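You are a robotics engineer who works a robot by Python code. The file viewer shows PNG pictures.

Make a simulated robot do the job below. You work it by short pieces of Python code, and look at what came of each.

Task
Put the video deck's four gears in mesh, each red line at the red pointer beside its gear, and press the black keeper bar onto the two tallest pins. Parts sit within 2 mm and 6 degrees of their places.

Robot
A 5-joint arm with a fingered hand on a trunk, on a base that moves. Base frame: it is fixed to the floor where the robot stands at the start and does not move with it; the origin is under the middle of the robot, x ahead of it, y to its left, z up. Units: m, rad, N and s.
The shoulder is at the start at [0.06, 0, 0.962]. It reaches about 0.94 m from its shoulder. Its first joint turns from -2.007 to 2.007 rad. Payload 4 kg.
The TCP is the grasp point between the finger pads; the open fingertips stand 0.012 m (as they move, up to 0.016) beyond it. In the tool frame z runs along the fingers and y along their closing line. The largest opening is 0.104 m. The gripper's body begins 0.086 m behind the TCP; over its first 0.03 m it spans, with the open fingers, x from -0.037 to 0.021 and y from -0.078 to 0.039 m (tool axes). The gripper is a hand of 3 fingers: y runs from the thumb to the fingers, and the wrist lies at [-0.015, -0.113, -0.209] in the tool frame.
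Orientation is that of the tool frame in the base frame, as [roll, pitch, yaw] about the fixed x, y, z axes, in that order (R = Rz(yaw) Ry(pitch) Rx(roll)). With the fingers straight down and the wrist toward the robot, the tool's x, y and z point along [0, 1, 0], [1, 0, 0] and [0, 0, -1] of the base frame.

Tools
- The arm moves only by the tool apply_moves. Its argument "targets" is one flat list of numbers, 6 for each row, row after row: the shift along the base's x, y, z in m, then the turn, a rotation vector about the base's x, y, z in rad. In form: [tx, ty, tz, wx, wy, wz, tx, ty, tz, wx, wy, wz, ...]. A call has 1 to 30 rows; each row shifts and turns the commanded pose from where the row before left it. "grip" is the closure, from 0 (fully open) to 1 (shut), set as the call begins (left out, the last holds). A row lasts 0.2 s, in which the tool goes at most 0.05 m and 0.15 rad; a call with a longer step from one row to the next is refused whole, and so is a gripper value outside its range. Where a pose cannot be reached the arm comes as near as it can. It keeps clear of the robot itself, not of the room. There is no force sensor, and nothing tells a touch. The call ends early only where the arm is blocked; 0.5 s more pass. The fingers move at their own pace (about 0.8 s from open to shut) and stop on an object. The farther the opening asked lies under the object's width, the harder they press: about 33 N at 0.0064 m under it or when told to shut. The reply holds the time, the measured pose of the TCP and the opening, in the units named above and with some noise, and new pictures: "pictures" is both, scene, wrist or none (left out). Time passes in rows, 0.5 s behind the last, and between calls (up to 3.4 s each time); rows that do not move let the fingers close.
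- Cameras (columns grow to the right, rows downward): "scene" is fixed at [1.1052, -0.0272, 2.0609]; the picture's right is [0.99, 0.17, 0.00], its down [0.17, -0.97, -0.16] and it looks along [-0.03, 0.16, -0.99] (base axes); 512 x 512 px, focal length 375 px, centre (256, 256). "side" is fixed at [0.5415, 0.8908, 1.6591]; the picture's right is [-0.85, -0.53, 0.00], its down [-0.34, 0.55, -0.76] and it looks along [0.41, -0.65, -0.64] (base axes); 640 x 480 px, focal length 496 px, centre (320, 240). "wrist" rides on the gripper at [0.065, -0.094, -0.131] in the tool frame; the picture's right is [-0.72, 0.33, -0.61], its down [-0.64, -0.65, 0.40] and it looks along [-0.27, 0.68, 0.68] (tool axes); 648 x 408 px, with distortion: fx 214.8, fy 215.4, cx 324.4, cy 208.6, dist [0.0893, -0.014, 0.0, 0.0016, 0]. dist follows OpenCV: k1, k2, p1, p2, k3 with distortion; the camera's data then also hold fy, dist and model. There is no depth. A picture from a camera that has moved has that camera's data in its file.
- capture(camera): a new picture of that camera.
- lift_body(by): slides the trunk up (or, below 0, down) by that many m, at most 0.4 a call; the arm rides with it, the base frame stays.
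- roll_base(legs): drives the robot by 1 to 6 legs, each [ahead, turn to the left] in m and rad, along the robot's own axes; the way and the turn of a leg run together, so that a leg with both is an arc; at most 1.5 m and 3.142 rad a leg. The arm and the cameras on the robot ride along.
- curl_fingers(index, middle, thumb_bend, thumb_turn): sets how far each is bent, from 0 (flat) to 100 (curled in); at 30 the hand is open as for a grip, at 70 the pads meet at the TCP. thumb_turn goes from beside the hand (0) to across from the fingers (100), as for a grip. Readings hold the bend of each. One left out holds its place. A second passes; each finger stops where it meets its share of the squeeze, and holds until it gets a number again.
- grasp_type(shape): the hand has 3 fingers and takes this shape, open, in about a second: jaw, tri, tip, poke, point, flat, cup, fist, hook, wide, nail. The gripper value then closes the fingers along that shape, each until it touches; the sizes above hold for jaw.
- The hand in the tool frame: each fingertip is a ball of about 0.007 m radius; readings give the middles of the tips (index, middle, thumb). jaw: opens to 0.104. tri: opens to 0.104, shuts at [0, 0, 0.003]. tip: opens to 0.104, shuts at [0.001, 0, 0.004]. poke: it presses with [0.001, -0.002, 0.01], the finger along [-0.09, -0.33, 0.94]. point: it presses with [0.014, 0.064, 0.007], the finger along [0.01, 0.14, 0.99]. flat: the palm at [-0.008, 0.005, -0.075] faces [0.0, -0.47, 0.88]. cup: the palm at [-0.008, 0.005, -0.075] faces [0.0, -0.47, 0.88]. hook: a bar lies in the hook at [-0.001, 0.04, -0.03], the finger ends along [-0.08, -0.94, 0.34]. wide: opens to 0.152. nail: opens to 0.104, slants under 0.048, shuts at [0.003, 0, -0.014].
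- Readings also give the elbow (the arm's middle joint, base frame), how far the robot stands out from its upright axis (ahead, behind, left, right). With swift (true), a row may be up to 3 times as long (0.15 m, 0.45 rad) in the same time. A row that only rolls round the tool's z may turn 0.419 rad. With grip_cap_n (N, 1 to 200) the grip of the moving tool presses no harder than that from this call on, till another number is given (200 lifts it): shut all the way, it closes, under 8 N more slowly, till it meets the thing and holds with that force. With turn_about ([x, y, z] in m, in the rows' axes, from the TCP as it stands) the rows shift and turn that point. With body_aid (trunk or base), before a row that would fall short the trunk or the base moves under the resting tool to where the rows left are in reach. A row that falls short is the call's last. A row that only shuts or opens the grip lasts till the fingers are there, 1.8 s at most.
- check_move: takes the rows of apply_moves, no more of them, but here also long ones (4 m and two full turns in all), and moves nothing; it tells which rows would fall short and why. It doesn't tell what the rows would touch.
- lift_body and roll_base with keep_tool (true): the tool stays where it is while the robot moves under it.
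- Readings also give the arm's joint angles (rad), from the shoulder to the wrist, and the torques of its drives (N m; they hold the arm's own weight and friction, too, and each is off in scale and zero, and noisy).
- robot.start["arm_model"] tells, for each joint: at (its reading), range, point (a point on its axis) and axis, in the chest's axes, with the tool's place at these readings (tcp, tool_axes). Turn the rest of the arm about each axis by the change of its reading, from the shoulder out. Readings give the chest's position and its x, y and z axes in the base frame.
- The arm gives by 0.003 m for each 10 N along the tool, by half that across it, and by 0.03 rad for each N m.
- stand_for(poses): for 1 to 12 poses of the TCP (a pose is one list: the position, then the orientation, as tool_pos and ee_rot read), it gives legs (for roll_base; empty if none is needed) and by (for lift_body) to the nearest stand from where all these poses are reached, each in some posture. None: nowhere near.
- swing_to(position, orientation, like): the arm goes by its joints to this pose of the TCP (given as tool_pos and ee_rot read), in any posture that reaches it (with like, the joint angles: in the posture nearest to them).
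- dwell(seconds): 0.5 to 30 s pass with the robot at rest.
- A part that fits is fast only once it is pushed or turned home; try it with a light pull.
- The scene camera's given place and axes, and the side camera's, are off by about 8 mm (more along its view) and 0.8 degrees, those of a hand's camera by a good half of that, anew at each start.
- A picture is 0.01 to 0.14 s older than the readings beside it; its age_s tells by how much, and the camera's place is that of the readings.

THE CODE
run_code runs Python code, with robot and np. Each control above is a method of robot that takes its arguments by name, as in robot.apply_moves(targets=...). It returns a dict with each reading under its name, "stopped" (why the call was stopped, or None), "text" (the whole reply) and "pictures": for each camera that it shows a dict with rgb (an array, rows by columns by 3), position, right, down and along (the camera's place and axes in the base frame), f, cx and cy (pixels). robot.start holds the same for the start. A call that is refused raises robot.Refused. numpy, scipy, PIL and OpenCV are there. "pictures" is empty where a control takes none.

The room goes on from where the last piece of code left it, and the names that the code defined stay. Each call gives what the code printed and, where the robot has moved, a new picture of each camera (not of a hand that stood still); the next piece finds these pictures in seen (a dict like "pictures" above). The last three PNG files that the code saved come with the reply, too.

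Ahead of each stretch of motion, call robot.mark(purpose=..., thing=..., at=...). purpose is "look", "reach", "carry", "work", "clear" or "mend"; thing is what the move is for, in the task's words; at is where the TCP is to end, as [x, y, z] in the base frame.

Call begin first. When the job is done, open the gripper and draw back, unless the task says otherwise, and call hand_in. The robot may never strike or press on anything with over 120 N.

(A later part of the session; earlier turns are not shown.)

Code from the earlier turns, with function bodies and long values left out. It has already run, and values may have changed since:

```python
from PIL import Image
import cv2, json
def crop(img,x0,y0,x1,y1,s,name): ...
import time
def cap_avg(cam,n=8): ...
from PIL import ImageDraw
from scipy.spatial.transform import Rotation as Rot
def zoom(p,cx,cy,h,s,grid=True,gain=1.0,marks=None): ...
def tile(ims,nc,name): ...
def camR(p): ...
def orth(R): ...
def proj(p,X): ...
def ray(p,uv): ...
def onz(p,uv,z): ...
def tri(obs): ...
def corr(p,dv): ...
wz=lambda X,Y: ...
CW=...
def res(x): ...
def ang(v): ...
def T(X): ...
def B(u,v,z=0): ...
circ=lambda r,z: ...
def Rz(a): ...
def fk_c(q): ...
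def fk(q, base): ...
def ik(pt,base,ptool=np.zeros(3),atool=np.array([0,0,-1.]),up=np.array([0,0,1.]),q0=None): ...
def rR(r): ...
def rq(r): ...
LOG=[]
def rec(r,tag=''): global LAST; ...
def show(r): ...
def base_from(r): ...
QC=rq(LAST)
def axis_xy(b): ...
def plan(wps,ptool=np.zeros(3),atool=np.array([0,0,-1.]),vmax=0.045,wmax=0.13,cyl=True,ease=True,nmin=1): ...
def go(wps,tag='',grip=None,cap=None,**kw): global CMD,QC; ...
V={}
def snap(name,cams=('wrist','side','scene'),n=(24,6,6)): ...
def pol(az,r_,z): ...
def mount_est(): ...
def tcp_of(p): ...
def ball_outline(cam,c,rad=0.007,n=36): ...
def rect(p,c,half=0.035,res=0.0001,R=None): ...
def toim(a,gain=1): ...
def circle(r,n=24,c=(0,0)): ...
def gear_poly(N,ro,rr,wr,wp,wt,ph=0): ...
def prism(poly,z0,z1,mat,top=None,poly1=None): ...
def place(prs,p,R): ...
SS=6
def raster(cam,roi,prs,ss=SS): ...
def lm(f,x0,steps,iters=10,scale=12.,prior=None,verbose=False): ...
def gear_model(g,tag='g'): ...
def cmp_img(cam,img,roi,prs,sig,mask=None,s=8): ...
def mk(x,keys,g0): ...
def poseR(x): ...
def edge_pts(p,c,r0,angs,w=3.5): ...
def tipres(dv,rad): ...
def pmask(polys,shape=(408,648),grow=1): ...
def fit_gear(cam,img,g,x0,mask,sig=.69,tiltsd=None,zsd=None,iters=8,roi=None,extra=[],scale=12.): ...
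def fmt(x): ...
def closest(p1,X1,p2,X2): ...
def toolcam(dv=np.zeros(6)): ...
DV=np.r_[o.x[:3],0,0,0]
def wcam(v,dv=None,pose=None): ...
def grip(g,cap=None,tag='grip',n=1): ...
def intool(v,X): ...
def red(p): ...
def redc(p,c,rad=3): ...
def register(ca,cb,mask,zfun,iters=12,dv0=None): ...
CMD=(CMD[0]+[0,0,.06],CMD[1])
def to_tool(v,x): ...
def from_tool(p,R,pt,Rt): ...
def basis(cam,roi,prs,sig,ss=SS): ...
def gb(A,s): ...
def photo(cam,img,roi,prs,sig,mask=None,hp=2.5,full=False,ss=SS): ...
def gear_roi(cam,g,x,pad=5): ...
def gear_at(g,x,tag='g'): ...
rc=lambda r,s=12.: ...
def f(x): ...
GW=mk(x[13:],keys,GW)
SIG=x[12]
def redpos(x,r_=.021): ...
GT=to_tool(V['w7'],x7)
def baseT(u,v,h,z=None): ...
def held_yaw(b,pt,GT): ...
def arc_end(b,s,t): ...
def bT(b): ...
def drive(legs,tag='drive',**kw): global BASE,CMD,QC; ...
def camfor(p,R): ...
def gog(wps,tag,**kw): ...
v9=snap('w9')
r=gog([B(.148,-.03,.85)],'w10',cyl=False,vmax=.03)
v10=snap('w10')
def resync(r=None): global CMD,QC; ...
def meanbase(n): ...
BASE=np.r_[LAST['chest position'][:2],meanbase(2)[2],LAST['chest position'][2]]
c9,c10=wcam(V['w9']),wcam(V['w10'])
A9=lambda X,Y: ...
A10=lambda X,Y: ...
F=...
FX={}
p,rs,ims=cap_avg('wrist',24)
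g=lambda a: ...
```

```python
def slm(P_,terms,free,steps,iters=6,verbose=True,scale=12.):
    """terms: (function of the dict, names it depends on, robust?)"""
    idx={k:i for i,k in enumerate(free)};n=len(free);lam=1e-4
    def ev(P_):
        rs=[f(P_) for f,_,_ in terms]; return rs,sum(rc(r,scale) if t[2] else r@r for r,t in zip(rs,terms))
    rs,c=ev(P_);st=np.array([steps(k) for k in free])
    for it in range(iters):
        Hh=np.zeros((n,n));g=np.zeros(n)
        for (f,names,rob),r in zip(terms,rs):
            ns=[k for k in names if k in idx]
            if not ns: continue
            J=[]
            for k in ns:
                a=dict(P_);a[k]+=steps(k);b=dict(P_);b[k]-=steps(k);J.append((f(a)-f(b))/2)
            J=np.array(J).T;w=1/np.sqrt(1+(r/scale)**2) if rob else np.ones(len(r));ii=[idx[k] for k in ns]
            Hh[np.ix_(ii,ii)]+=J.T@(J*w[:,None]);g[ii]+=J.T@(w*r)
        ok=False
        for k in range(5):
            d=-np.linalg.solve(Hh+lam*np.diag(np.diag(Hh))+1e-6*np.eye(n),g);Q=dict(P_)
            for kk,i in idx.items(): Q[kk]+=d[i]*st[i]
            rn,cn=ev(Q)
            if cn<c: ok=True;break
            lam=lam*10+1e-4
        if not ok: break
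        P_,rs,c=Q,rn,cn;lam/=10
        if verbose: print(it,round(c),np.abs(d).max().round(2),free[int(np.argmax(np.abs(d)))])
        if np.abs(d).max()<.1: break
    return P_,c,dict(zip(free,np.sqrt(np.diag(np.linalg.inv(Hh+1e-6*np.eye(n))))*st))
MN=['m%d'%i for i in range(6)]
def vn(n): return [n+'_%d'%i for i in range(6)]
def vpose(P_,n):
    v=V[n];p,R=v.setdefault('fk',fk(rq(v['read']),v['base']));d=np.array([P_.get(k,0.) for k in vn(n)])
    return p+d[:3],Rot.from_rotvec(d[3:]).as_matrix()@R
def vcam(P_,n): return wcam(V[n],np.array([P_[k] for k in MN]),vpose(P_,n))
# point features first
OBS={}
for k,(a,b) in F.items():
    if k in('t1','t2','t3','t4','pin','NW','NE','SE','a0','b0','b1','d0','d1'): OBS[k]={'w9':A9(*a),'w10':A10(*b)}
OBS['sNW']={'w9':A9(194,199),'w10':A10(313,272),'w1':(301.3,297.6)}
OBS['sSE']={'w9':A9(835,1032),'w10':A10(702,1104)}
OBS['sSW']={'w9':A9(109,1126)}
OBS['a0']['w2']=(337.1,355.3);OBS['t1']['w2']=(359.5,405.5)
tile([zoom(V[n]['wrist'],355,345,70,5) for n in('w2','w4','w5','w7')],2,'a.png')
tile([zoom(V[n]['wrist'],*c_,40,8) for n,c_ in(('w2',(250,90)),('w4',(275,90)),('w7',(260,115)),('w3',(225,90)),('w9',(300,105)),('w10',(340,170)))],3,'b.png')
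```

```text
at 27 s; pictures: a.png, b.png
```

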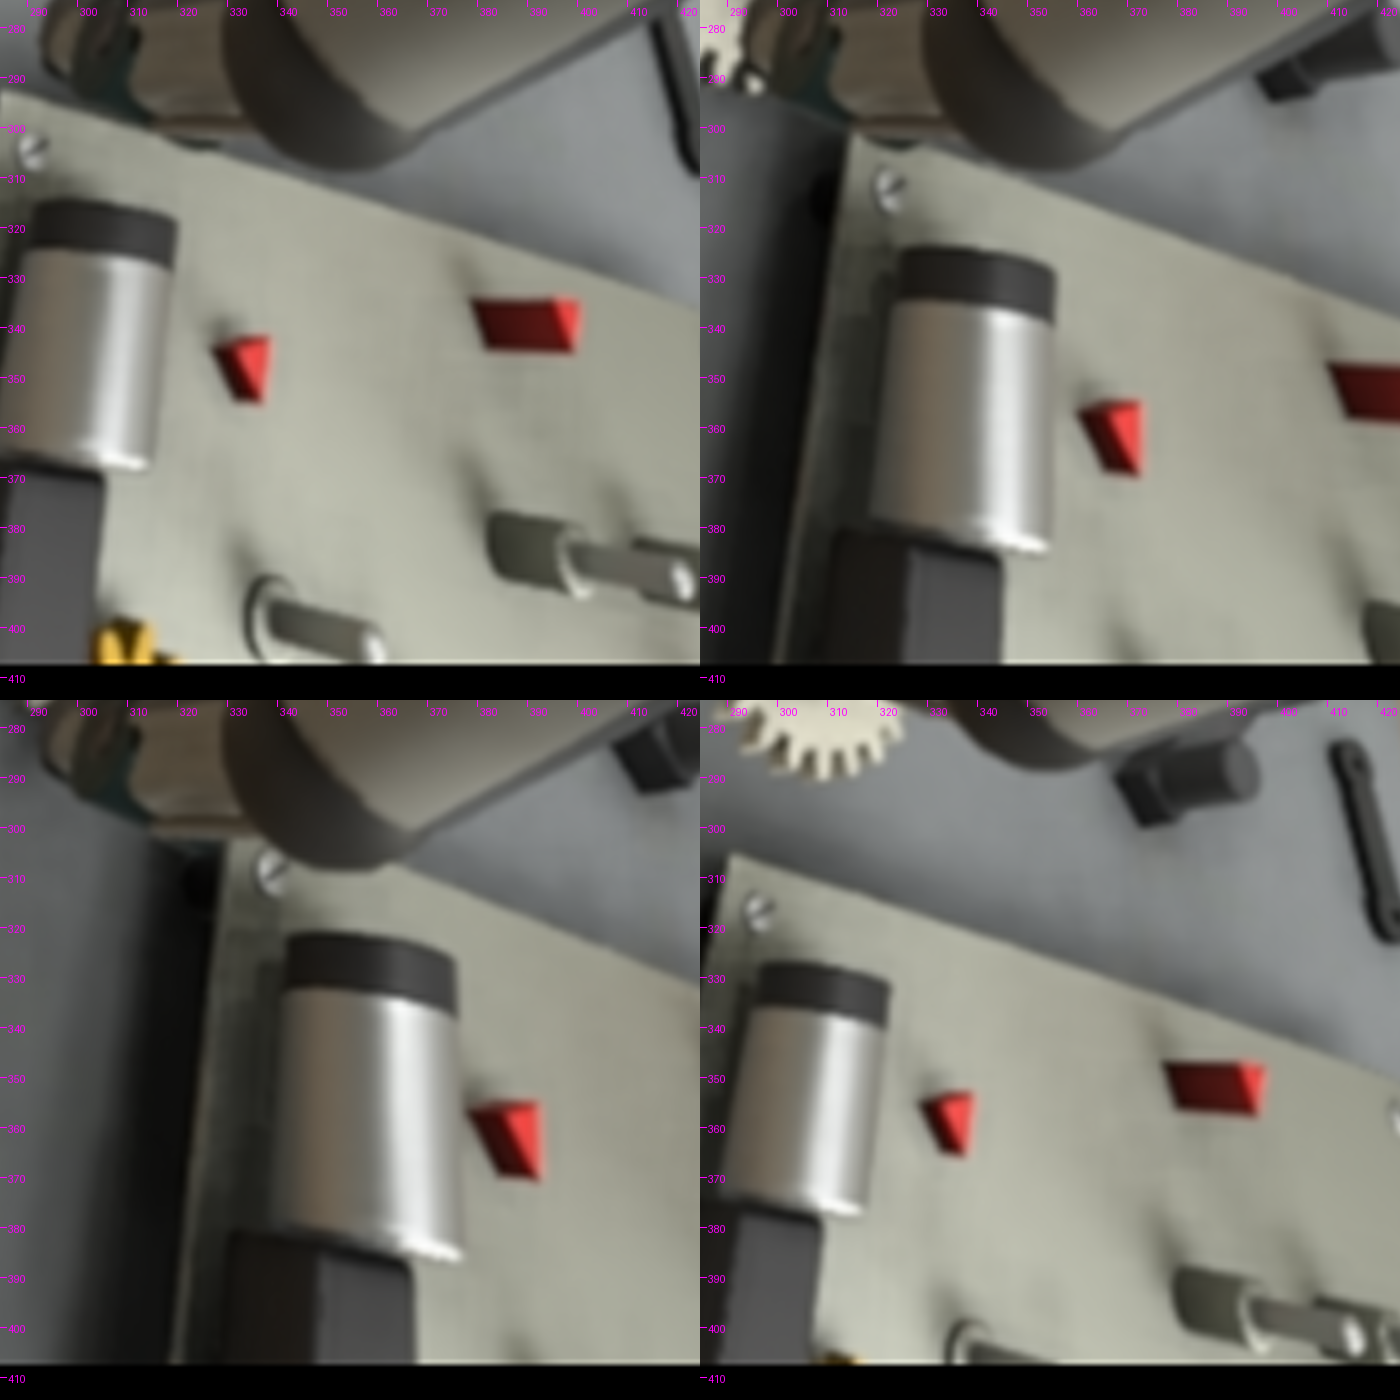

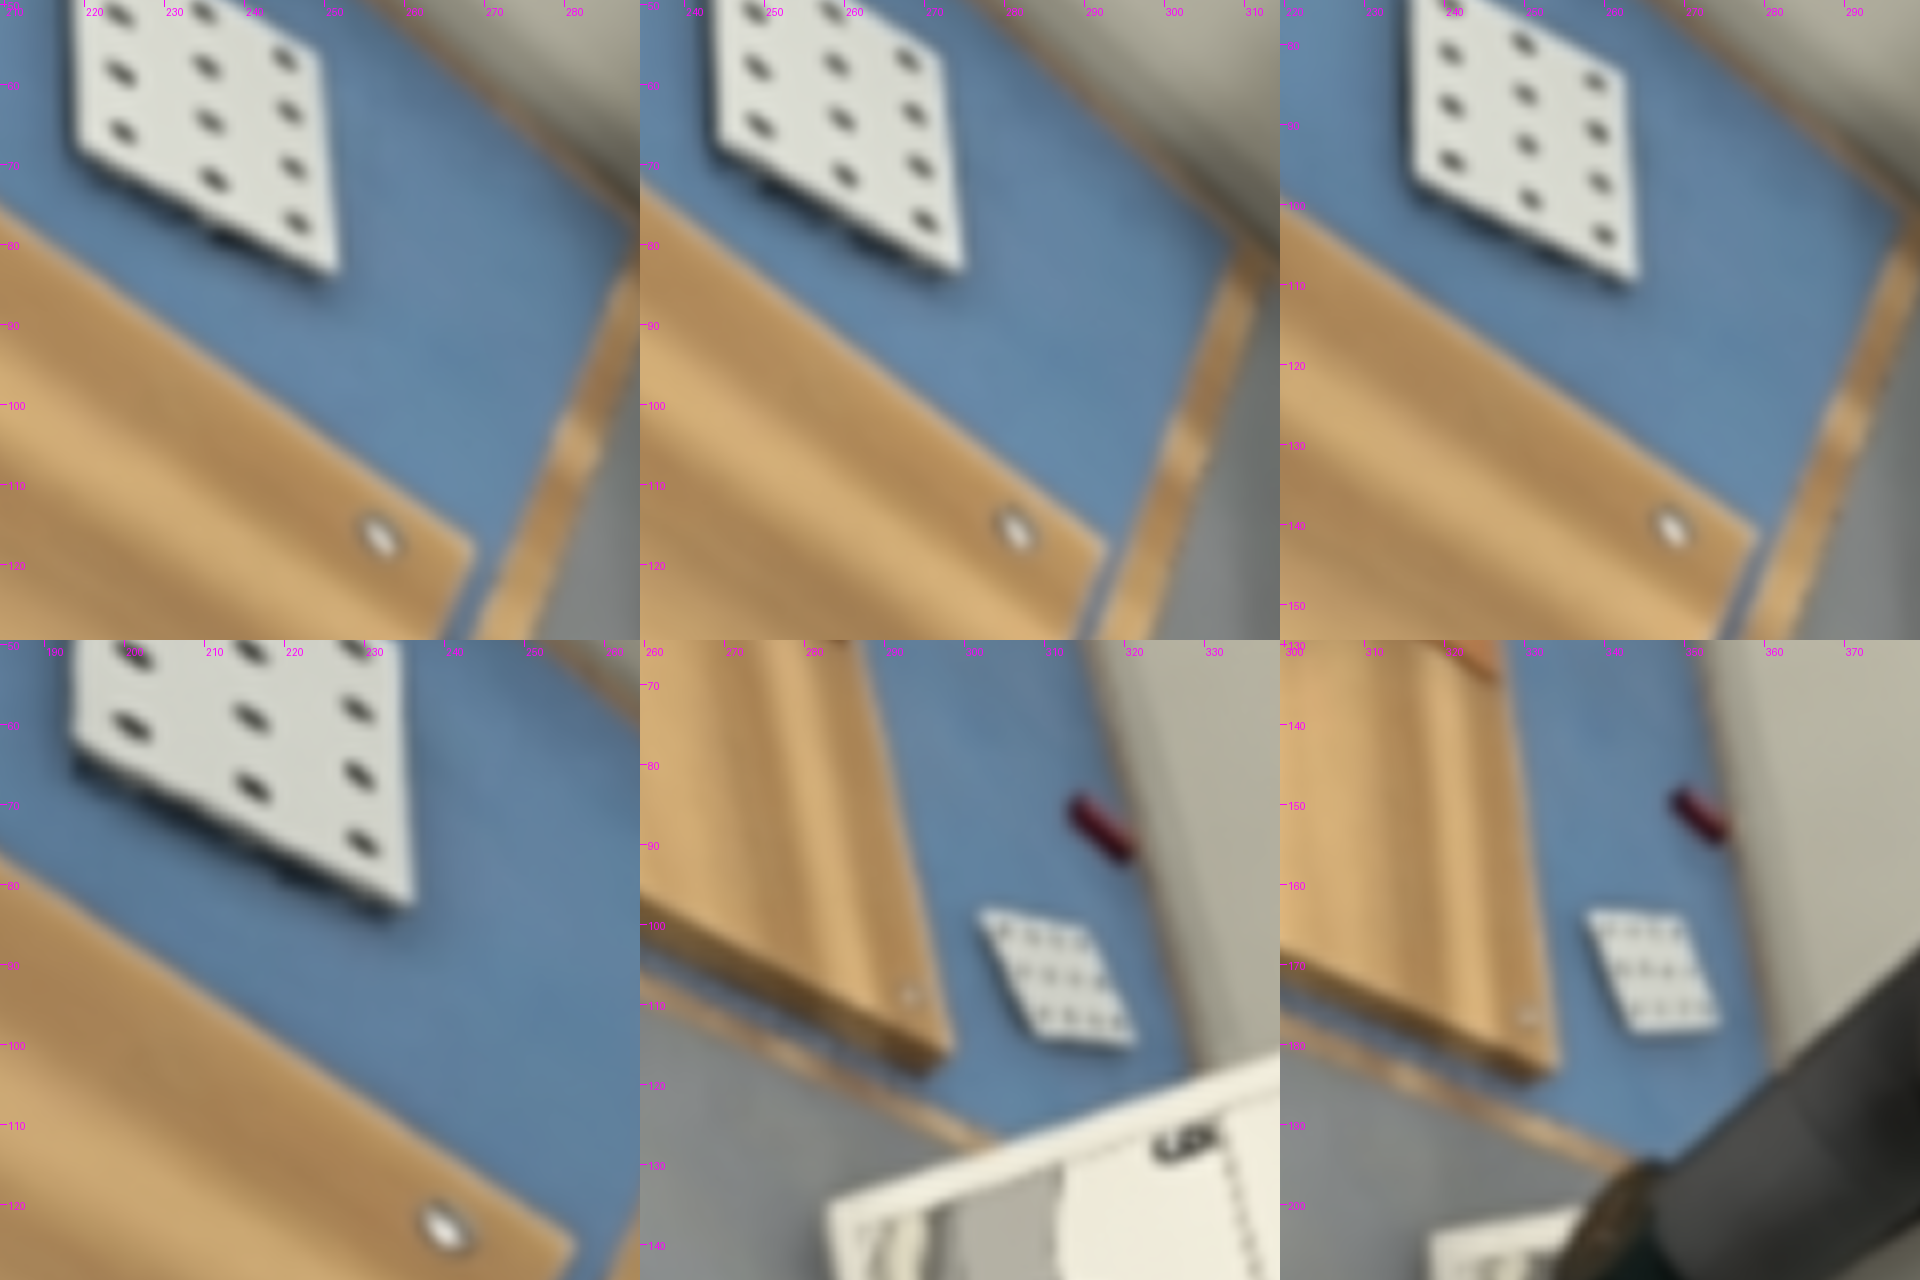

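```python
Z5=lambda X,Y:(X/5+284.5,Y/5+274.5)
def add(k,n,uv): OBS.setdefault(k,{})[n]=uv
for n,dd in{'w2':{'sNE':(33,150),'a0':(263,403),'t3':(683,578),'cc0':(575,352)},'w4':{'sNE':(190,190),'a0':(441,476)},'w5':{'sNE':(273,172),'a0':(541,480)},'w7':{'sNE':(59,211),'NE':(31,154),'a0':(266,457),'t3':(653,636),'cc0':(560,415)}}.items():
    for k,uv in dd.items(): add(k,n,Z5(*uv))
for n,(x0,y0,pts) in{'w2':(210,50,[(380,538),(339,275),(78,148)]),'w4':(235,50,[(376,532),(325,272),(78,143)]),'w7':(220,75,[(393,529),(360,282),(134,176)]),'w3':(185,50,[(443,590),(415,266),(73,98)]),'w9':(260,65,[(270,357),(497,405),(398,395)]),'w10':(300,130,[(248,376),(442,385),(352,392)])}.items():
    for k,(X,Y) in zip(('bs','pR','pL'),pts): add(k,n,(X/8+x0-.5,Y/8+y0-.5))
for k in('sNW','sSE','sSW'): add(k,'start',CW[k])
add('pin','start',CW['pinion'])
add('kW','w9',A9(1014,1113));add('kW','w10',A10(864,1181));add('kE','w9',A9(1120,1063));add('kE','w10',A10(976,1095));add('kW','start',CW['kW']);add('kE','start',CW['kE'])
V['start']['base']=np.array([0.0014,0.0017,0,0.9617]);V['start']['base'][:3]=base_from(robot.start)[:3]
B1=np.array([0.4842,0.2577,np.arctan2(.9921,-.1258),0.9625])
for n in('w1','w2','w3','w4','w5','w6','w7'): V[n]['base']=B1.copy()
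for n in V: V[n].pop('fk',None)
views=sorted({n for o_ in OBS.values() for n in o_})
P_={k:DV[i] for i,k in enumerate(MN)}
for n in views:
    for k in vn(n): P_[k]=0.
for k,o_ in OBS.items():
    X=tri([(wcam(V[n]),np.array(uv)) for n,uv in o_.items()])[0]
    for a,xv in zip('xyz',X): P_[k+a]=xv
terms=[]
for k,o_ in OBS.items():
    for n,uv in o_.items():
        terms.append((lambda Q,k=k,n=n,uv=uv:(proj(vcam(Q,n),[Q[k+a] for a in'xyz'])[0]-uv)/.5,MN+vn(n)+[k+a for a in'xyz'],False))
def vprior(n,sp=.0008,sr=.0012): return (lambda Q:np.array([Q[k] for k in vn(n)])/np.array([sp]*3+[sr]*3),vn(n),False)
terms+=[vprior(n,*( (.002,.002) if n=='start' else ())) for n in views]
terms.append((lambda Q:np.array([Q[k] for k in MN])/np.array([.003]*3+[.005]*3),MN,False))
terms.append((lambda Q:np.array([Q['sNWz']-Q['sNEz'],Q['sSEz']-Q['sNEz'],Q['sSWz']-Q['sNEz'],Q['NWz']-Q['NEz'],Q['SEz']-Q['NEz'],Q['t3z']-Q['t4z'],Q['kWz']-Q['kEz']])/.0004,[k+'z' for k in('sNW','sNE','sSE','sSW','NW','NE','SE','t3','t4','kW','kE')],False))
tipterm=(lambda Q:tipres(np.array([Q[k] for k in MN]),.0071)[26:]/.001,MN,False)
for use_tip in(0,1):
    PB,c,sd=slm(P_,terms+[tipterm]*use_tip,list(P_),lambda k:1e-4,iters=10,verbose=False)
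    print('cost',c,'mount',np.array([PB[k] for k in MN])*1e3,np.array([sd[k] for k in MN])*1e3)
for n in views: print(n,(np.array([PB[k] for k in vn(n)])*1e3).round(2))
for k in OBS: print(k,np.array([PB[k+a] for a in'xyz']),{n:(proj(vcam(PB,n),[PB[k+a] for a in'xyz'])[0]-uv).round(1).tolist() for n,uv in OBS[k].items()})
```

```text
cost 848.3791613851072 mount [-4.2449  1.1199  0.3786  3.8071 31.6327  7.1117] [1.3122 1.278  2.9381 2.5867 2.6227 3.0693]
cost 852.6801989529138 mount [-3.7636  2.0012 -2.5926  3.6306 31.5286  8.7484] [0.8797 1.0697 1.293  2.5836 2.6031 2.7192]
start [-0.91 -2.67  1.09 -1.16 -0.3  -1.69]
w1 [ 0.03 -0.04  0.03 -0.02 -0.01  0.  ]
w10 [ 0.81  0.2  -1.51 -1.65  2.32  2.72]
w2 [-0.68  0.59 -0.07  0.25 -0.38 -0.24]
w3 [ 1.55 -1.06 -0.02 -1.03 -0.72 -2.7 ]
w4 [-0.57  0.49  0.61  0.18  0.1   0.85]
w5 [-0.81 -0.08  0.09  0.   -0.01 -0.23]
w7 [-1.06  0.28  2.99  1.92 -2.25  0.4 ]
w9 [ 0.87  0.05 -2.29 -1.53  0.17 -1.24]
t1 [0.9221 0.1839 0.8212] {'w9': [-0.1, -0.5], 'w10': [-0.5, 0.3], 'w2': [0.1, -0.4]}
t2 [0.9118 0.1482 0.8283] {'w9': [0.0, -0.0], 'w10': [-0.0, 0.0]}
t3 [0.9435 0.1288 0.8328] {'w9': [0.0, 0.4], 'w10': [-0.0, -0.4], 'w2': [0.1, 0.2], 'w7': [-0.1, -0.2]}
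t4 [0.9493 0.086  0.8328] {'w9': [-0.4, 0.0], 'w10': [0.5, 0.0]}
a0 [0.9471 0.196  0.8029] {'w9': [1.5, -0.5], 'w10': [-0.1, 0.8], 'w2': [-0.3, 0.3], 'w4': [-0.2, 0.3], 'w5': [-0.1, 0.3], 'w7': [-0.1, -0.0]}
b0 [0.8809 0.1506 0.8124] {'w9': [-0.3, 0.1], 'w10': [0.3, -0.1]}
b1 [0.873  0.1546 0.8138] {'w9': [-0.3, 0.1], 'w10': [0.3, -0.1]}
d0 [0.9336 0.073  0.818 ] {'w9': [-0.1, 0.1], 'w10': [0.2, -0.0]}
d1 [0.9244 0.0718 0.814 ] {'w9': [0.0, -0.0], 'w10': [-0.0, 0.0]}
pin [0.9068 0.2138 0.8064] {'w9': [-0.1, 0.0], 'w10': [0.1, -0.0], 'start': [0.0, 0.0]}
NW [0.852  0.2413 0.7965] {'w9': [0.3, 0.4], 'w10': [-0.4, -0.5]}
NE [0.9752 0.258  0.7964] {'w9': [0.6, -0.3], 'w10': [0.6, 0.4], 'w7': [-0.4, 0.7]}
SE [1.0045 0.0472 0.7963] {'w9': [-0.2, -0.2], 'w10': [0.2, 0.2]}
sNW [0.8607 0.2342 0.7969] {'w9': [0.0, 0.4], 'w10': [-0.1, -0.1], 'w1': [0.0, -0.0], 'start': [-0.7, 0.1]}
sSE [0.9949 0.054  0.7965] {'w9': [-0.1, -0.6], 'w10': [0.1, 0.4], 'start': [0.4, 0.0]}
sSW [0.8885 0.0386 0.7966] {'w9': [-0.0, 0.0], 'start': [0.2, -0.4]}
sNE [0.969  0.2483 0.7967] {'w2': [-0.4, 0.2], 'w4': [0.1, -0.3], 'w5': [0.0, -0.2], 'w7': [0.3, 0.4]}
cc0 [0.9764 0.1217 0.807 ] {'w2': [-0.0, -0.1], 'w7': [0.0, 0.1]}
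bs [1.1487 0.3644 0.7935] {'w2': [-0.3, 0.6], 'w4': [0.7, 0.3], 'w7': [0.5, 1.2], 'w3': [-2.0, 0.4], 'w9': [2.9, -0.5], 'w10': [2.2, 0.3]}
pR [1.2207 0.3972 0.78  ] {'w2': [1.0, -1.1], 'w4': [1.4, -1.2], 'w7': [1.5, -1.3], 'w3': [0.0, -2.2], 'w9': [-6.4, 1.5], 'w10': [-6.4, 3.1]}
pL [1.2465 0.4498 0.7444] {'w2': [-0.3, 0.3], 'w4': [-2.4, 0.9], 'w7': [-0.8, -2.2], 'w3': [3.1, 1.5], 'w9': [1.7, -0.0], 'w10': [-0.2, -4.1]}
kW [1.0532 0.031  0.7828] {'w9': [0.0, 0.1], 'w10': [-0.1, -0.2], 'start': [0.3, 0.1]}
kE [1.0934 0.046  0.7828] {'w9': [-0.1, -0.2], 'w10': [0.1, -0.1], 'start': [0.6, 0.6]}
at 27 s; pictures: none, as the robot has not moved
```

```python
for n,(x0,y0,pts) in{'w9':(260,65,[(398,395),(340,270)]),'w10':(300,130,[(352,392),(306,270)])}.items():
    for k,(X,Y) in zip(('pR','pL'),pts): add(k,n,(X/8+x0-.5,Y/8+y0-.5))
def ptterms():
    return [(lambda Q,k=k,n=n,uv=uv:(proj(vcam(Q,n),[Q[k+a] for a in'xyz'])[0]-uv)/.5,MN+vn(n)+[k+a for a in'xyz'],False) for k,o_ in OBS.items() for n,uv in o_.items()]
nob=sum(len(o_) for o_ in OBS.values());terms=ptterms()+terms[nob:]
for use_tip in(0,1):
    PB,c,sd=slm(P_,terms+[tipterm]*use_tip,list(P_),lambda k:1e-4,iters=10,verbose=False)
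    print('cost',c,'mount',np.array([PB[k] for k in MN])*1e3,np.array([sd[k] for k in MN])*1e3)
for n in views: print(n,(np.array([PB[k] for k in vn(n)])*1e3).round(2))
for k in OBS: print(k,np.array([PB[k+a] for a in'xyz']),{n:(proj(vcam(PB,n),[PB[k+a] for a in'xyz'])[0]-uv).round(1).tolist() for n,uv in OBS[k].items()})
```

```text
cost 53.81283357909474 mount [-1.1577 -0.0065  0.0548 -5.0748  8.8859  3.5756] [1.3254 1.2845 2.9385 2.5461 2.7624 3.0777]
cost 54.75151085483786 mount [-0.8785  0.1815 -0.6468 -5.1317  8.8369  4.2815] [0.9082 1.0737 1.2554 2.5435 2.7401 2.7337]
start [-0.07 -0.28  0.68  0.24 -0.16 -1.12]
w1 [ 0.32  0.08  0.07  0.01 -0.09  0.05]
w10 [-0.05 -0.18 -0.55 -1.25  0.62  1.62]
w2 [-0.15  0.67 -0.8  -0.11  0.4   0.57]
w3 [-0.12 -0.02 -0.23 -0.17  0.12  0.15]
w4 [ 0.21 -0.2   0.07  0.41 -0.45 -0.82]
w5 [-0.32 -0.3   0.05  0.05 -0.02 -0.08]
w7 [-0.32 -0.18  0.63  0.12 -0.23 -0.09]
w9 [ 0.44  0.17  0.65  1.12 -0.68 -1.24]
t1 [0.923  0.1826 0.8215] {'w9': [-0.2, -0.5], 'w10': [-0.7, 0.2], 'w2': [0.3, -0.6]}
t2 [0.9128 0.1467 0.8288] {'w9': [0.0, -0.0], 'w10': [-0.0, 0.0]}
t3 [0.9444 0.1275 0.8343] {'w9': [0.2, 0.5], 'w10': [0.3, -0.3], 'w2': [-0.1, 0.4], 'w7': [-0.1, 0.1]}
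t4 [0.9503 0.085  0.8342] {'w9': [-0.5, 0.0], 'w10': [0.6, 0.1]}
a0 [0.948  0.1947 0.8038] {'w9': [1.1, -0.7], 'w10': [-0.5, 0.6], 'w2': [0.1, 0.2], 'w4': [-0.3, 0.2], 'w5': [-0.2, 0.1], 'w7': [0.1, -0.1]}
b0 [0.8824 0.1489 0.8122] {'w9': [-0.2, 0.1], 'w10': [0.2, -0.0]}
b1 [0.8745 0.1528 0.8136] {'w9': [-0.1, 0.1], 'w10': [0.2, -0.0]}
d0 [0.9352 0.072  0.8188] {'w9': [-0.2, 0.1], 'w10': [0.2, -0.0]}
d1 [0.9261 0.0708 0.8146] {'w9': [-0.0, 0.0], 'w10': [0.0, -0.0]}
pin [0.908  0.2121 0.8064] {'w9': [-0.0, 0.1], 'w10': [-0.0, -0.1], 'start': [0.1, -0.2]}
NW [0.8539 0.2376 0.7972] {'w9': [0.4, 0.1], 'w10': [-0.5, -0.3]}
NE [0.976  0.257  0.7971] {'w9': [0.1, -0.3], 'w10': [0.0, 0.2], 'w7': [0.0, 0.1]}
SE [1.0074 0.0464 0.7971] {'w9': [-0.2, 0.1], 'w10': [0.2, -0.1]}
sNW [0.8623 0.2311 0.7974] {'w9': [0.1, 0.1], 'w10': [-0.2, -0.0], 'w1': [0.0, -0.1], 'start': [-0.1, -0.3]}
sSE [0.9977 0.0532 0.7973] {'w9': [-0.0, -0.2], 'w10': [0.1, 0.2], 'start': [-0.1, 0.3]}
sSW [0.8909 0.0371 0.7974] {'w9': [0.0, 0.1], 'start': [-0.3, -0.1]}
sNE [0.9694 0.2477 0.7973] {'w2': [-0.2, 0.0], 'w4': [-0.1, -0.2], 'w5': [0.2, -0.0], 'w7': [0.0, 0.1]}
cc0 [0.9765 0.1245 0.8125] {'w2': [-0.0, -0.0], 'w7': [0.0, 0.0]}
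bs [1.1456 0.3642 0.7944] {'w2': [-0.3, 0.1], 'w4': [0.1, 0.1], 'w7': [-0.0, -0.1], 'w3': [0.2, -0.2], 'w9': [0.3, -0.3], 'w10': [-0.6, 0.2]}
pR [1.2027 0.3942 0.7862] {'w2': [-0.1, 0.3], 'w4': [0.2, 0.3], 'w7': [0.1, -0.3], 'w3': [-0.1, -0.1], 'w9': [0.4, -0.0], 'w10': [-0.2, -0.1]}
pL [1.1835 0.4279 0.7858] {'w2': [-0.2, -0.1], 'w4': [0.3, -0.5], 'w7': [0.1, 0.1], 'w3': [-0.2, 0.3], 'w9': [-0.0, -0.1], 'w10': [-0.2, 0.5]}
kW [1.0555 0.0305 0.787 ] {'w9': [-0.1, 0.1], 'w10': [0.0, -0.1], 'start': [0.1, -0.0]}
kE [1.0962 0.0456 0.787 ] {'w9': [-0.2, -0.0], 'w10': [0.1, -0.2], 'start': [0.5, 0.4]}
at 27 s; pictures: none, as the robot has not moved
```

```python
PD={k:PB[k] for k in MN}
for n in views:
    for k in vn(n): PD[k]=PB[k]
PD.update(z0=.7970,rc=.0047,rp=.0022,ch=.001,pl=.008,pw=.0035,px=PB['pinx'],py=PB['piny'],pph=0.,ph1=.0015,ph2=.0065,pro=.012)
for i,(hc,ht,pa,pd,hp_) in enumerate([(.0015,.023,24.5,.028,.0055),(.0085,.031,177,.0305,.0125),(.0155,.037,12,.030,.0195),(.0155,.037,-139,.020,.0195)],1):
    PD.update({f'x{i}':PB[f't{i}x'],f'y{i}':PB[f't{i}y'],f'hc{i}':hc,f'ht{i}':ht,f'a{i}':np.radians(pa),f'd{i}':pd,f'hp{i}':hp_})
cs=np.array([[PB[k+'x'],PB[k+'y']] for k in('NW','NE','SE')])
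PD.update(bx=(cs[0,0]+cs[2,0])/2,by=(cs[0,1]+cs[2,1])/2,ba=np.radians(8.8),bw=np.linalg.norm(cs[1]-cs[0])/2,bl=np.linalg.norm(cs[2]-cs[1])/2)
def o_pin(Q,i):
    c=(Q[f'x{i}'],Q[f'y{i}']);z=Q['z0'];t=z+Q[f'ht{i}'];s=str(i)
    return [prism(circle(Q['rc'],16,c),z,z+Q[f'hc{i}'],'col'+s),prism(circle(Q['rp'],12,c),z+Q[f'hc{i}'],t-Q['ch'],'pin'+s,'tip'+s),prism(circle(Q['rp'],12,c),t-Q['ch'],t,'tip'+s+'s','tip'+s,circle(max(Q['rp']-Q['ch'],.0003),12,c))]
def o_ptr(Q,i):
    d=Q[f'd{i}'];a=Q[f'a{i}'];t=np.array([[d,0],[d+Q['pl'],-Q['pw']],[d+Q['pl'],Q['pw']]])@np.array([[np.cos(a),np.sin(a)],[-np.sin(a),np.cos(a)]])+[Q[f'x{i}'],Q[f'y{i}']]
    return [prism(t,Q['z0'],Q['z0']+Q[f'hp{i}'],'ptr%d'%i)]
def o_pinion(Q):
    c=(Q['px'],Q['py']);z=Q['z0']
    return [prism(gear_poly(10,Q['pro'],Q['pro']-GW['td'],GW['wrp'],GW['wp'],GW['wt'],Q['pph'])+c,z+Q['ph1'],z+Q['ph2'],'brass'),prism(circle(.0025,12,c),z+Q['ph2'],z+Q['ph2']+.0015,'bpin')]
def plate_xy(Q):
    a=Q['ba'];return np.array([[-1,-1],[1,-1],[1,1],[-1,1]])*[Q['bw'],Q['bl']]@np.array([[np.cos(a),np.sin(a)],[-np.sin(a),np.cos(a)]])+[Q['bx'],Q['by']]
def o_plate(Q):
    c=plate_xy(Q);t=np.linspace(0,1,24,endpoint=False)[:,None];pl=np.vstack([c[i]*(1-t)+c[(i+1)%4]*t for i in range(4)])
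    return [prism(pl,Q['z0'],Q['z0'],None,'plate')]
OBJ={}
for i in range(1,5):
    OBJ[f'pin{i}']=(lambda Q,i=i:o_pin(Q,i),['z0','rc','rp','ch',f'x{i}',f'y{i}',f'hc{i}',f'ht{i}'])
    OBJ[f'ptr{i}']=(lambda Q,i=i:o_ptr(Q,i),['z0','pl','pw',f'x{i}',f'y{i}',f'a{i}',f'd{i}',f'hp{i}'])
OBJ['pinion']=(o_pinion,['z0','px','py','pph','ph1','ph2','pro'])
PLN=['z0','bx','by','ba','bw','bl']
def roi_of(cam,prs,pad=4):
    uv=proj(cam,np.vstack([a[k] for a in prs for k in(0,1)]));H,W=cam['f32'].shape[:2]
    return (max(int(uv[:,0].min())-pad,0),max(int(uv[:,1].min())-pad,0),min(int(uv[:,0].max())+pad+2,W),min(int(uv[:,1].max())+pad+2,H))
def deck_terms(Q0,n,objs,mask=None,corners=(),wt=1.0):
    cam0=vcam(Q0,n);out=[]
    for ob in objs:
        fn,names=OBJ[ob];roi=roi_of(cam0,fn(Q0))
        if roi[2]-roi[0]<6 or roi[3]-roi[1]<6: continue
        others=[k for k in OBJ if k!=ob and (lambda r:r[0]<roi[2] and r[2]>roi[0] and r[1]<roi[3] and r[3]>roi[1])(roi_of(cam0,OBJ[k][0](Q0),0))]
        order=sorted([ob]+others,key=lambda k:-np.linalg.norm(OBJ[k][0](Q0)[0][0][:,:2].mean(0)-cam0['position'][:2]))
        M=lambda Q,order=order:o_plate(Q)+[p for k in order for p in OBJ[k][0](Q)]
        out.append((lambda Q,M=M,roi=roi:wt*photo(vcam(Q,n),cam0['f32'],roi,M(Q),SIG,mask),MN+vn(n)+names,True));VIS.append((n,ob,M,roi,mask))
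    for pt in corners:
        c=plate_xy(Q0);i=int(pt);X=c[i]+(pt-i)*(c[(i+1)%4]-c[i]);u,v_=proj(cam0,np.r_[X,Q0['z0']])[0]
        roi=(max(int(u)-9,0),max(int(v_)-9,0),min(int(u)+11,648),min(int(v_)+11,408))
        if roi[2]-roi[0]<10 or roi[3]-roi[1]<10: continue
        out.append((lambda Q,roi=roi:wt*photo(vcam(Q,n),cam0['f32'],roi,o_plate(Q),SIG,mask),MN+vn(n)+PLN,True));VIS.append((n,'edge',o_plate,roi,mask))
    return out
def show_vis(Q,name,sel=None,nc=7,S=130):
    ims=[]
    for n,ob,M,roi,mask in VIS:
        if sel and n not in sel: continue
        cam=vcam(Q,n);t=cmp_img(cam,cam['f32'],roi,M(Q),SIG,mask,s=8);k=S/max(t[0].size);t=[i.resize((int(i.size[0]*k),int(i.size[1]*k))) for i in t]
        o=Image.new('RGB',(2*S+4,S+4));o.paste(t[0],(0,0));o.paste(t[1],(S,0));ImageDraw.Draw(o).text((2,2),n+' '+ob,fill=(0,255,255));ims.append(o)
    tile(ims,nc,name)
SIG=0.75
cam=vcam(PD,'w10');roi=roi_of(cam,o_pinion(PD))
cs_=[(rc(photo(cam,cam['f32'],roi,o_pinion({**PD,'pph':np.radians(a)}),SIG)),a) for a in range(0,36,3)];PD['pph']=np.radians(min(cs_)[1]);print(min(cs_))
def all_deck_terms(Q):
    global VIS;VIS=[];ALL=list(OBJ)
    return deck_terms(Q,'w9',ALL,corners=(0,.5,1,1.3,1.8,3,3.3,3.6))+deck_terms(Q,'w10',ALL,corners=(.7,1,1.2,1.75,3,3.3,3.6))+deck_terms(Q,'w2',['pin1','ptr1','ptr3','pin3'],corners=(1.3,2))+deck_terms(Q,'w7',['ptr1','ptr3','pin3'],corners=(1.3,1.7,2))+deck_terms(Q,'w4',['ptr1','ptr3'],corners=(1.5,))+deck_terms(Q,'w5',['ptr1','ptr3'])
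DT=all_deck_terms(PD);show_vis(PD,'a.png')
t0=time.time();[f(PD) for f,_,_ in DT];print(time.time()-t0,len(DT))
```

```text
(np.float64(680809.9959223918), 6)
0.2436692714691162 50
at 27 s; pictures: a.png
```

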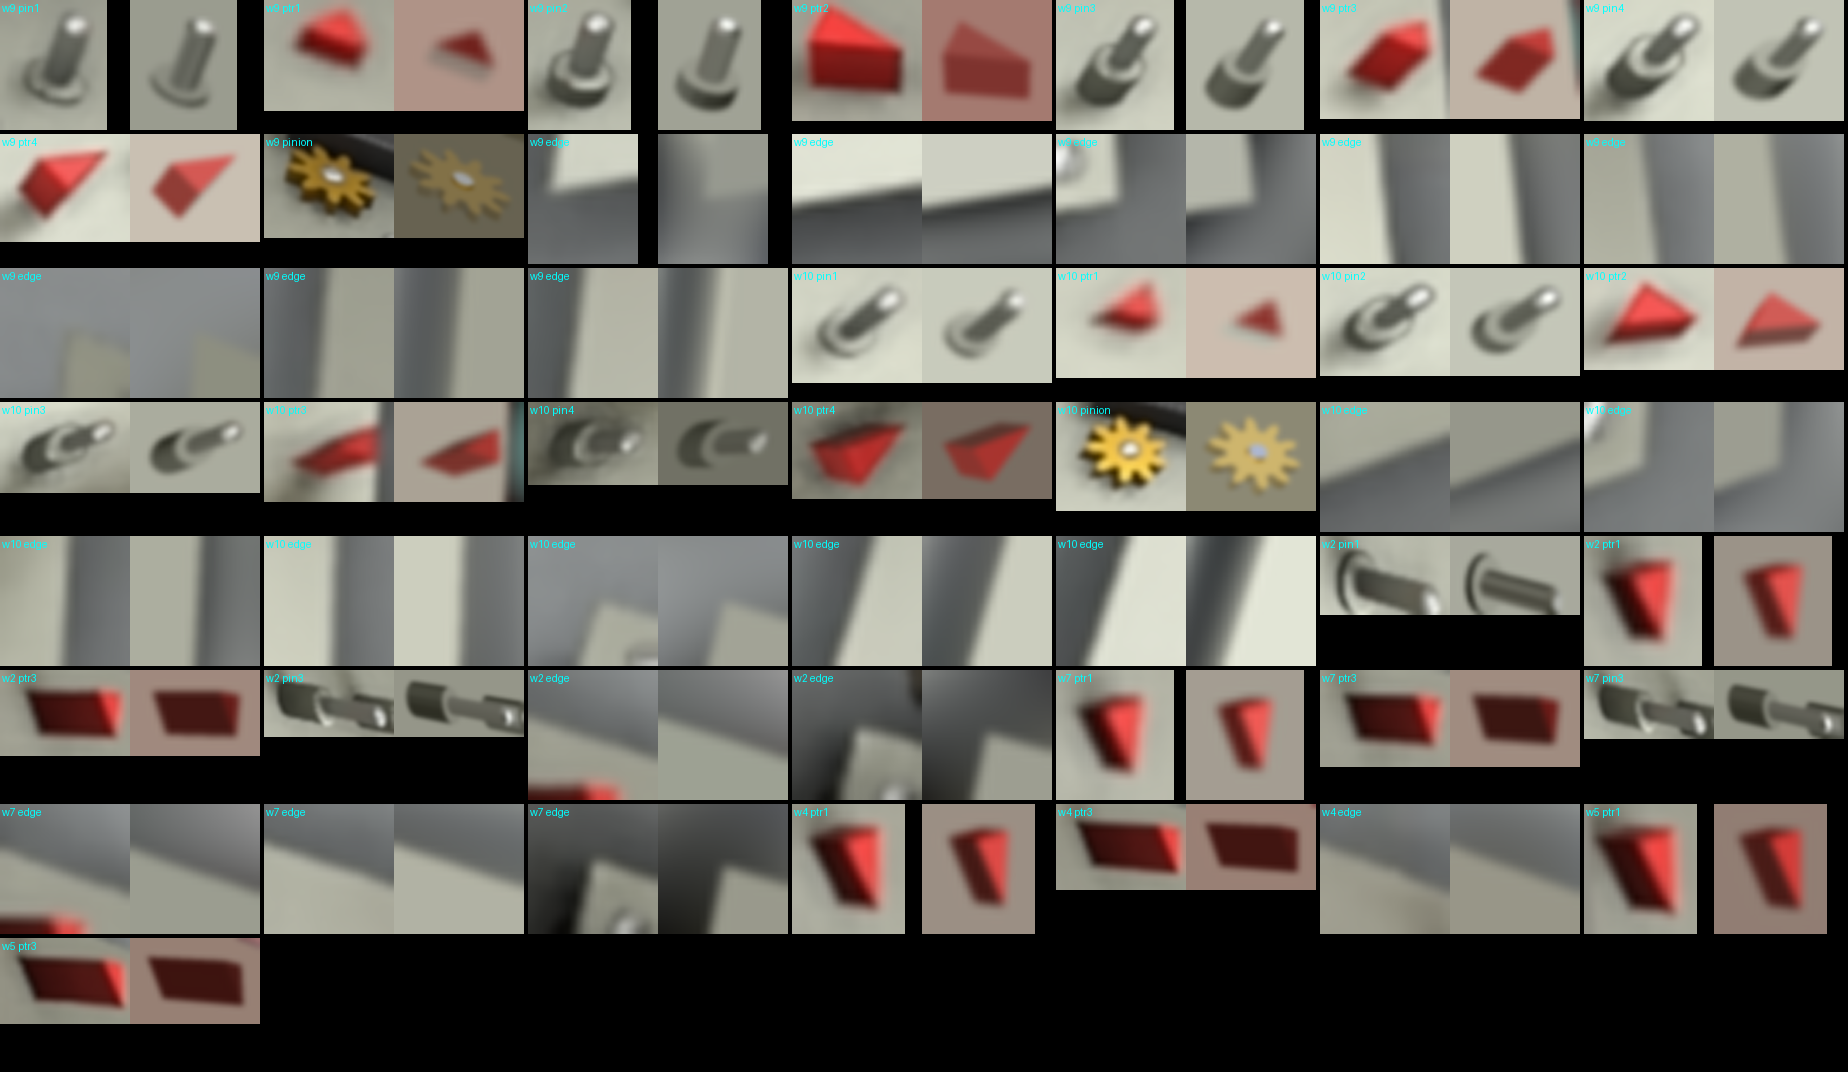

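```python
YC=np.array([[.299,.587,.114],[-.169,-.331,.5],[.5,-.419,-.081]])*np.array([[1.5],[.4],[.4]])
_photo=photo
def photo(cam,img,roi,prs,sig,mask=None,hp=2.5,full=False,ss=SS):
    if full: return _photo(cam,img,roi,prs,sig,mask,hp,True,ss)
    return (_photo(cam,img,roi,prs,sig,mask,hp,False,ss).reshape(-1,3)@YC.T).ravel()
def o_box(Q):
    a=Q['ba'];t=np.array([[Q['g0'],Q['g2']],[Q['g1'],Q['g2']],[Q['g1'],Q['g3']],[Q['g0'],Q['g3']]])@np.array([[np.cos(a),np.sin(a)],[-np.sin(a),np.cos(a)]])+[Q['bx'],Q['by']]
    return [prism(t,Q['z0'],Q['z0']+Q['gh'],'box')]
c9,c10=vcam(PD,'w9'),vcam(PD,'w10')
for a,b in(((430,225),(503,281)),((424,284),(492,330)),((628,305),(641,321)),((422,318),(474,352))):
    X,e=tri([(c9,A9(*a)),(c10,A10(*b))]);print(Rz(-PD['ba'])@(X-[PD['bx'],PD['by'],PD['z0']]),e)
PD.update(g0=-.020,g1=.015,g2=.082,g3=.098,gh=.016,rp=.0024,pl=.009,pw=.004,rc=.005)
OBJ['box']=(o_box,['z0','bx','by','ba','g0','g1','g2','g3','gh'])
def stepf(k):
    if k in('pph',): return .012
    if k in('a1','a2','a3','a4'): return .005
    if k=='ba': return .0015
    if k[-2:] in('_3','_4','_5') or k in('m3','m4','m5'): return .0006
    return 1.5e-4
def scaled(t,s): return (lambda Q,f=t[0]:s*f(Q),t[1],t[2])
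for k in OBS:
    for a in'xyz': PD['P'+k+a]=PB[k+a]
def ptterms2(keys,views_=None):
    return [(lambda Q,k=k,n=n,uv=uv:(proj(vcam(Q,n),[Q['P'+k+a] for a in'xyz'])[0]-uv)/.5,MN+vn(n)+['P'+k+a for a in'xyz'],False) for k in keys for n,uv in OBS[k].items()]
PK=['bs','pR','pL','kW','kE','sNW','sSE','sSW','sNE']
def priors():
    t=[vprior(n,*((.002,.002) if n=='start' else ())) for n in views]+[(lambda Q:np.array([Q[k] for k in MN])/np.array([.003]*3+[.005]*3),MN,False),tipterm]+ptterms2(PK)
    t.append((lambda Q:np.array([Q['ht3']-Q['ht4'],Q['hc3']-Q['hc4'],Q['hp3']-Q['hp4'],Q['PkWz']-Q['PkEz']])/.00005,['ht3','ht4','hc3','hc4','hp3','hp4','PkWz','PkEz'],False))
    t.append((lambda Q:np.array([Q['P'+k+'z']-Q['z0']-.0007 for k in('sNW','sNE','sSE','sSW')])/.0005,['z0']+['P'+k+'z' for k in('sNW','sNE','sSE','sSW')],False))
    return [scaled(x,40) for x in t]
for k in OBS:
    if k not in PK:
        for a in'xyz': PD.pop('P'+k+a)
DT=all_deck_terms(PD);t0=time.time()
PD,c,sd=slm(PD,DT+priors(),list(PD),stepf,iters=7);print(time.time()-t0)
show_vis(PD,'a.png')
def pr_deck(PD):
    print({k:round(float(np.degrees(v) if k in('pph','a1','a2','a3','a4','ba') else v*1e3),2) for k,v in PD.items() if '_' not in k and k[0]!='P'})
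    pts=[np.array([PD['px'],PD['py']])]+[np.array([PD[f'x{i}'],PD[f'y{i}']]) for i in range(1,5)]
    print('spacing',[(round(np.linalg.norm(b-a)*1e3,2),round(ang(b-a),2)) for a,b in zip(pts,pts[1:])])
pr_deck(PD)
```

```text
[-0.0207  0.1015  0.0174] [array([0.46, 0.  ]), array([-0.37,  0.03])]
[-0.0209  0.089   0.0121] [array([ 1.35, -0.03]), array([-1.11,  0.13])]
[0.0154 0.1053 0.0145] [array([-0.41,  0.04]), array([ 0.35, -0.05])]
[-0.0212  0.087   0.0026] [array([ 0.27, -0.  ]), array([-0.22,  0.02])]
0 4321384 5.59 ph1
1 3748161 6.99 g3
2 3432533 5.67 hp2
3 3167627 5.55 hp2
4 3040198 3.19 g3
5 2988445 1.99 g3
6 2952351 3.46 ph1
63.98253870010376
{'m0': -0.68, 'm1': 0.04, 'm2': -0.96, 'm3': -4.22, 'm4': 8.51, 'm5': 4.01, 'z0': 797.2, 'rc': 4.96, 'rp': 2.32, 'ch': 0.92, 'pl': 8.32, 'pw': 3.75, 'px': 907.61, 'py': 211.55, 'pph': 8.21, 'ph1': -0.6, 'ph2': 8.58, 'pro': 11.55, 'x1': 923.22, 'y1': 182.83, 'hc1': 2.4, 'ht1': 24.15, 'a1': 28.33, 'd1': 27.74, 'hp1': 7.36, 'x2': 912.63, 'y2': 147.07, 'hc2': 9.66, 'ht2': 31.52, 'a2': 176.48, 'd2': 30.66, 'hp2': 14.94, 'x3': 944.34, 'y3': 127.55, 'hc3': 16.51, 'ht3': 38.05, 'a3': 11.8, 'd3': 29.8, 'hp3': 21.78, 'x4': 950.54, 'y4': 84.97, 'hc4': 16.52, 'ht4': 38.04, 'a4': -139.94, 'd4': 20.62, 'hp4': 21.79, 'bx': 929.95, 'by': 142.54, 'ba': 8.42, 'bw': 62.14, 'bl': 106.81, 'g0': -21.39, 'g1': 15.54, 'g2': 82.9, 'g3': 101.6, 'gh': 16.88}
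spacing [(np.float64(32.69), np.float64(-61.48)), (np.float64(37.29), np.float64(-106.51)), (np.float64(37.24), np.float64(-31.62)), (np.float64(43.03), np.float64(-81.72))]
at 27 s; pictures: a.png
```

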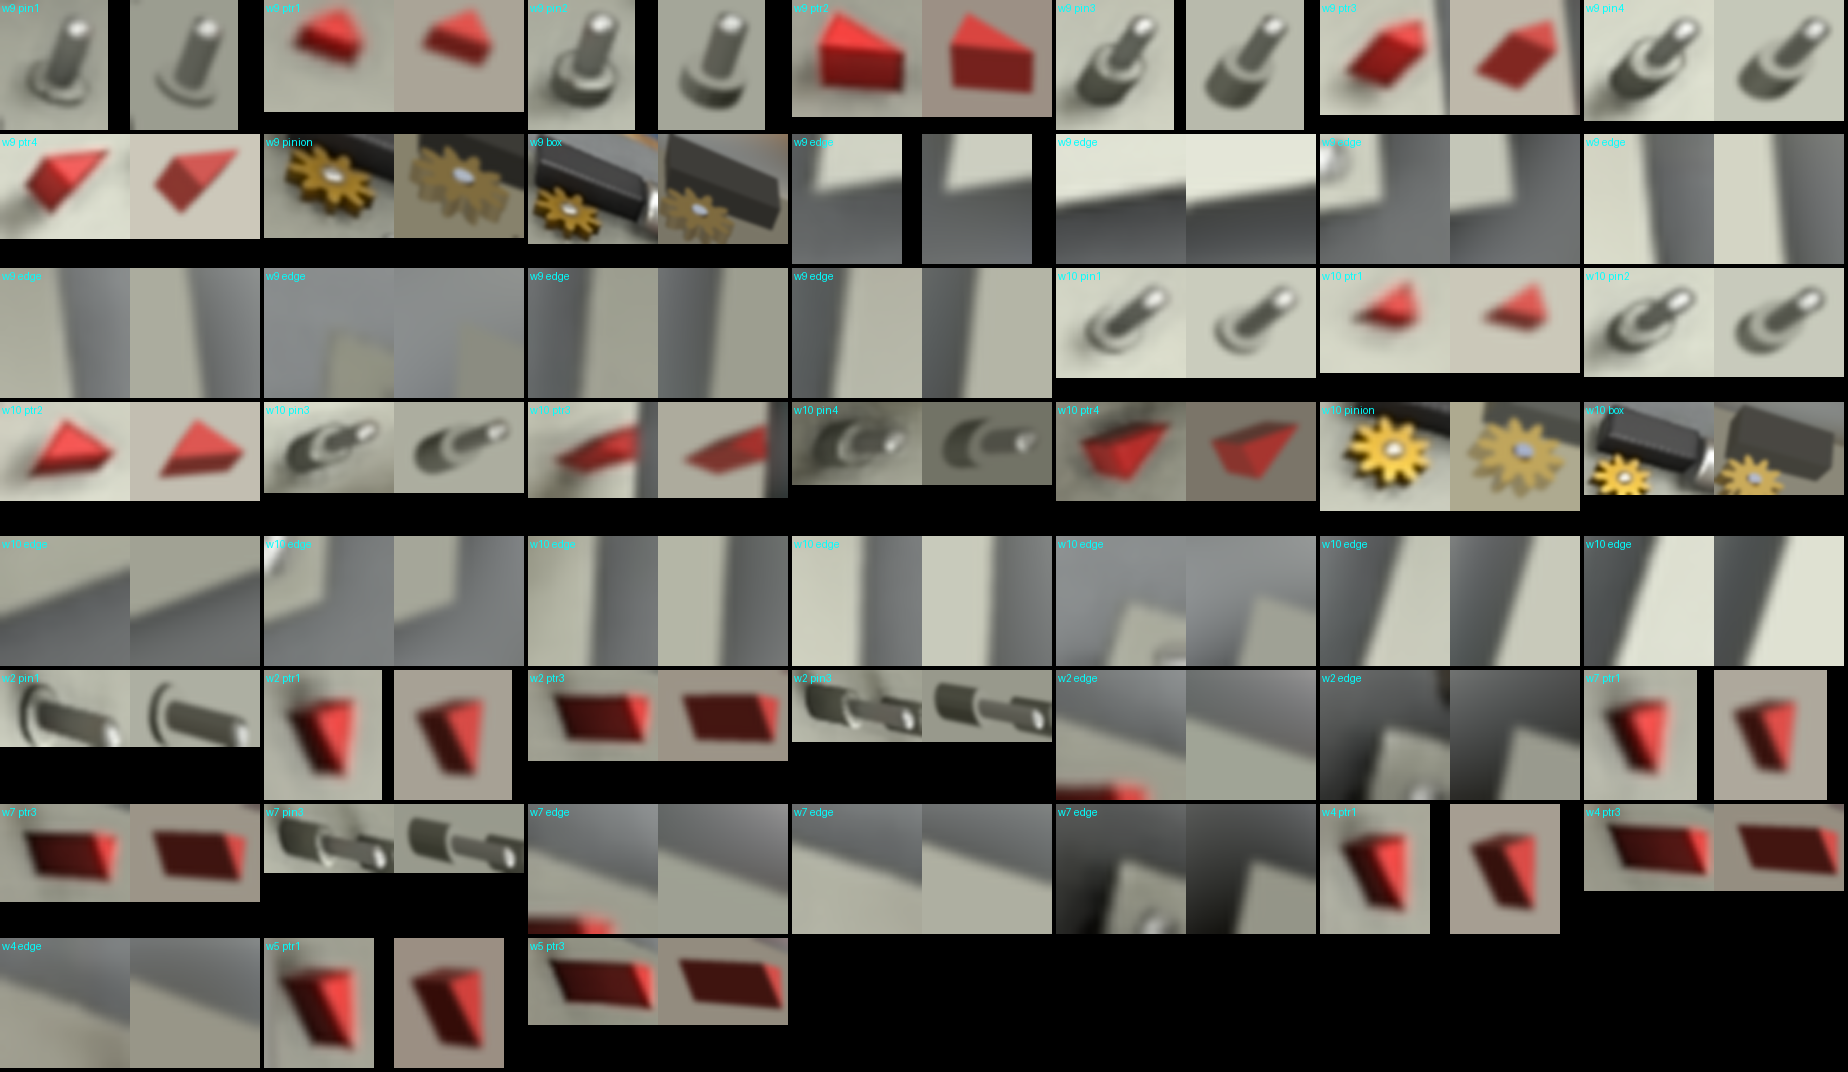

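```python
c9,c10=vcam(PD,'w9'),vcam(PD,'w10')
ims=[]
for z in(.803,.8055):
    for cm in(c9,c10):
        im=toim(rect(cm,[PD['px'],PD['py'],z],.02,.0001));d=ImageDraw.Draw(im);d.ellipse([80,80,320,320],outline=(0,255,255));d.line([195,200,205,200],fill=(0,0,255));d.line([200,195,200,205],fill=(0,0,255));ims.append(im)
tile(ims+[zoom(c9,121,92,20,10),zoom(c10,189,190,20,10)],3,'a.png')
```

```text
at 27 s; pictures: a.png
```

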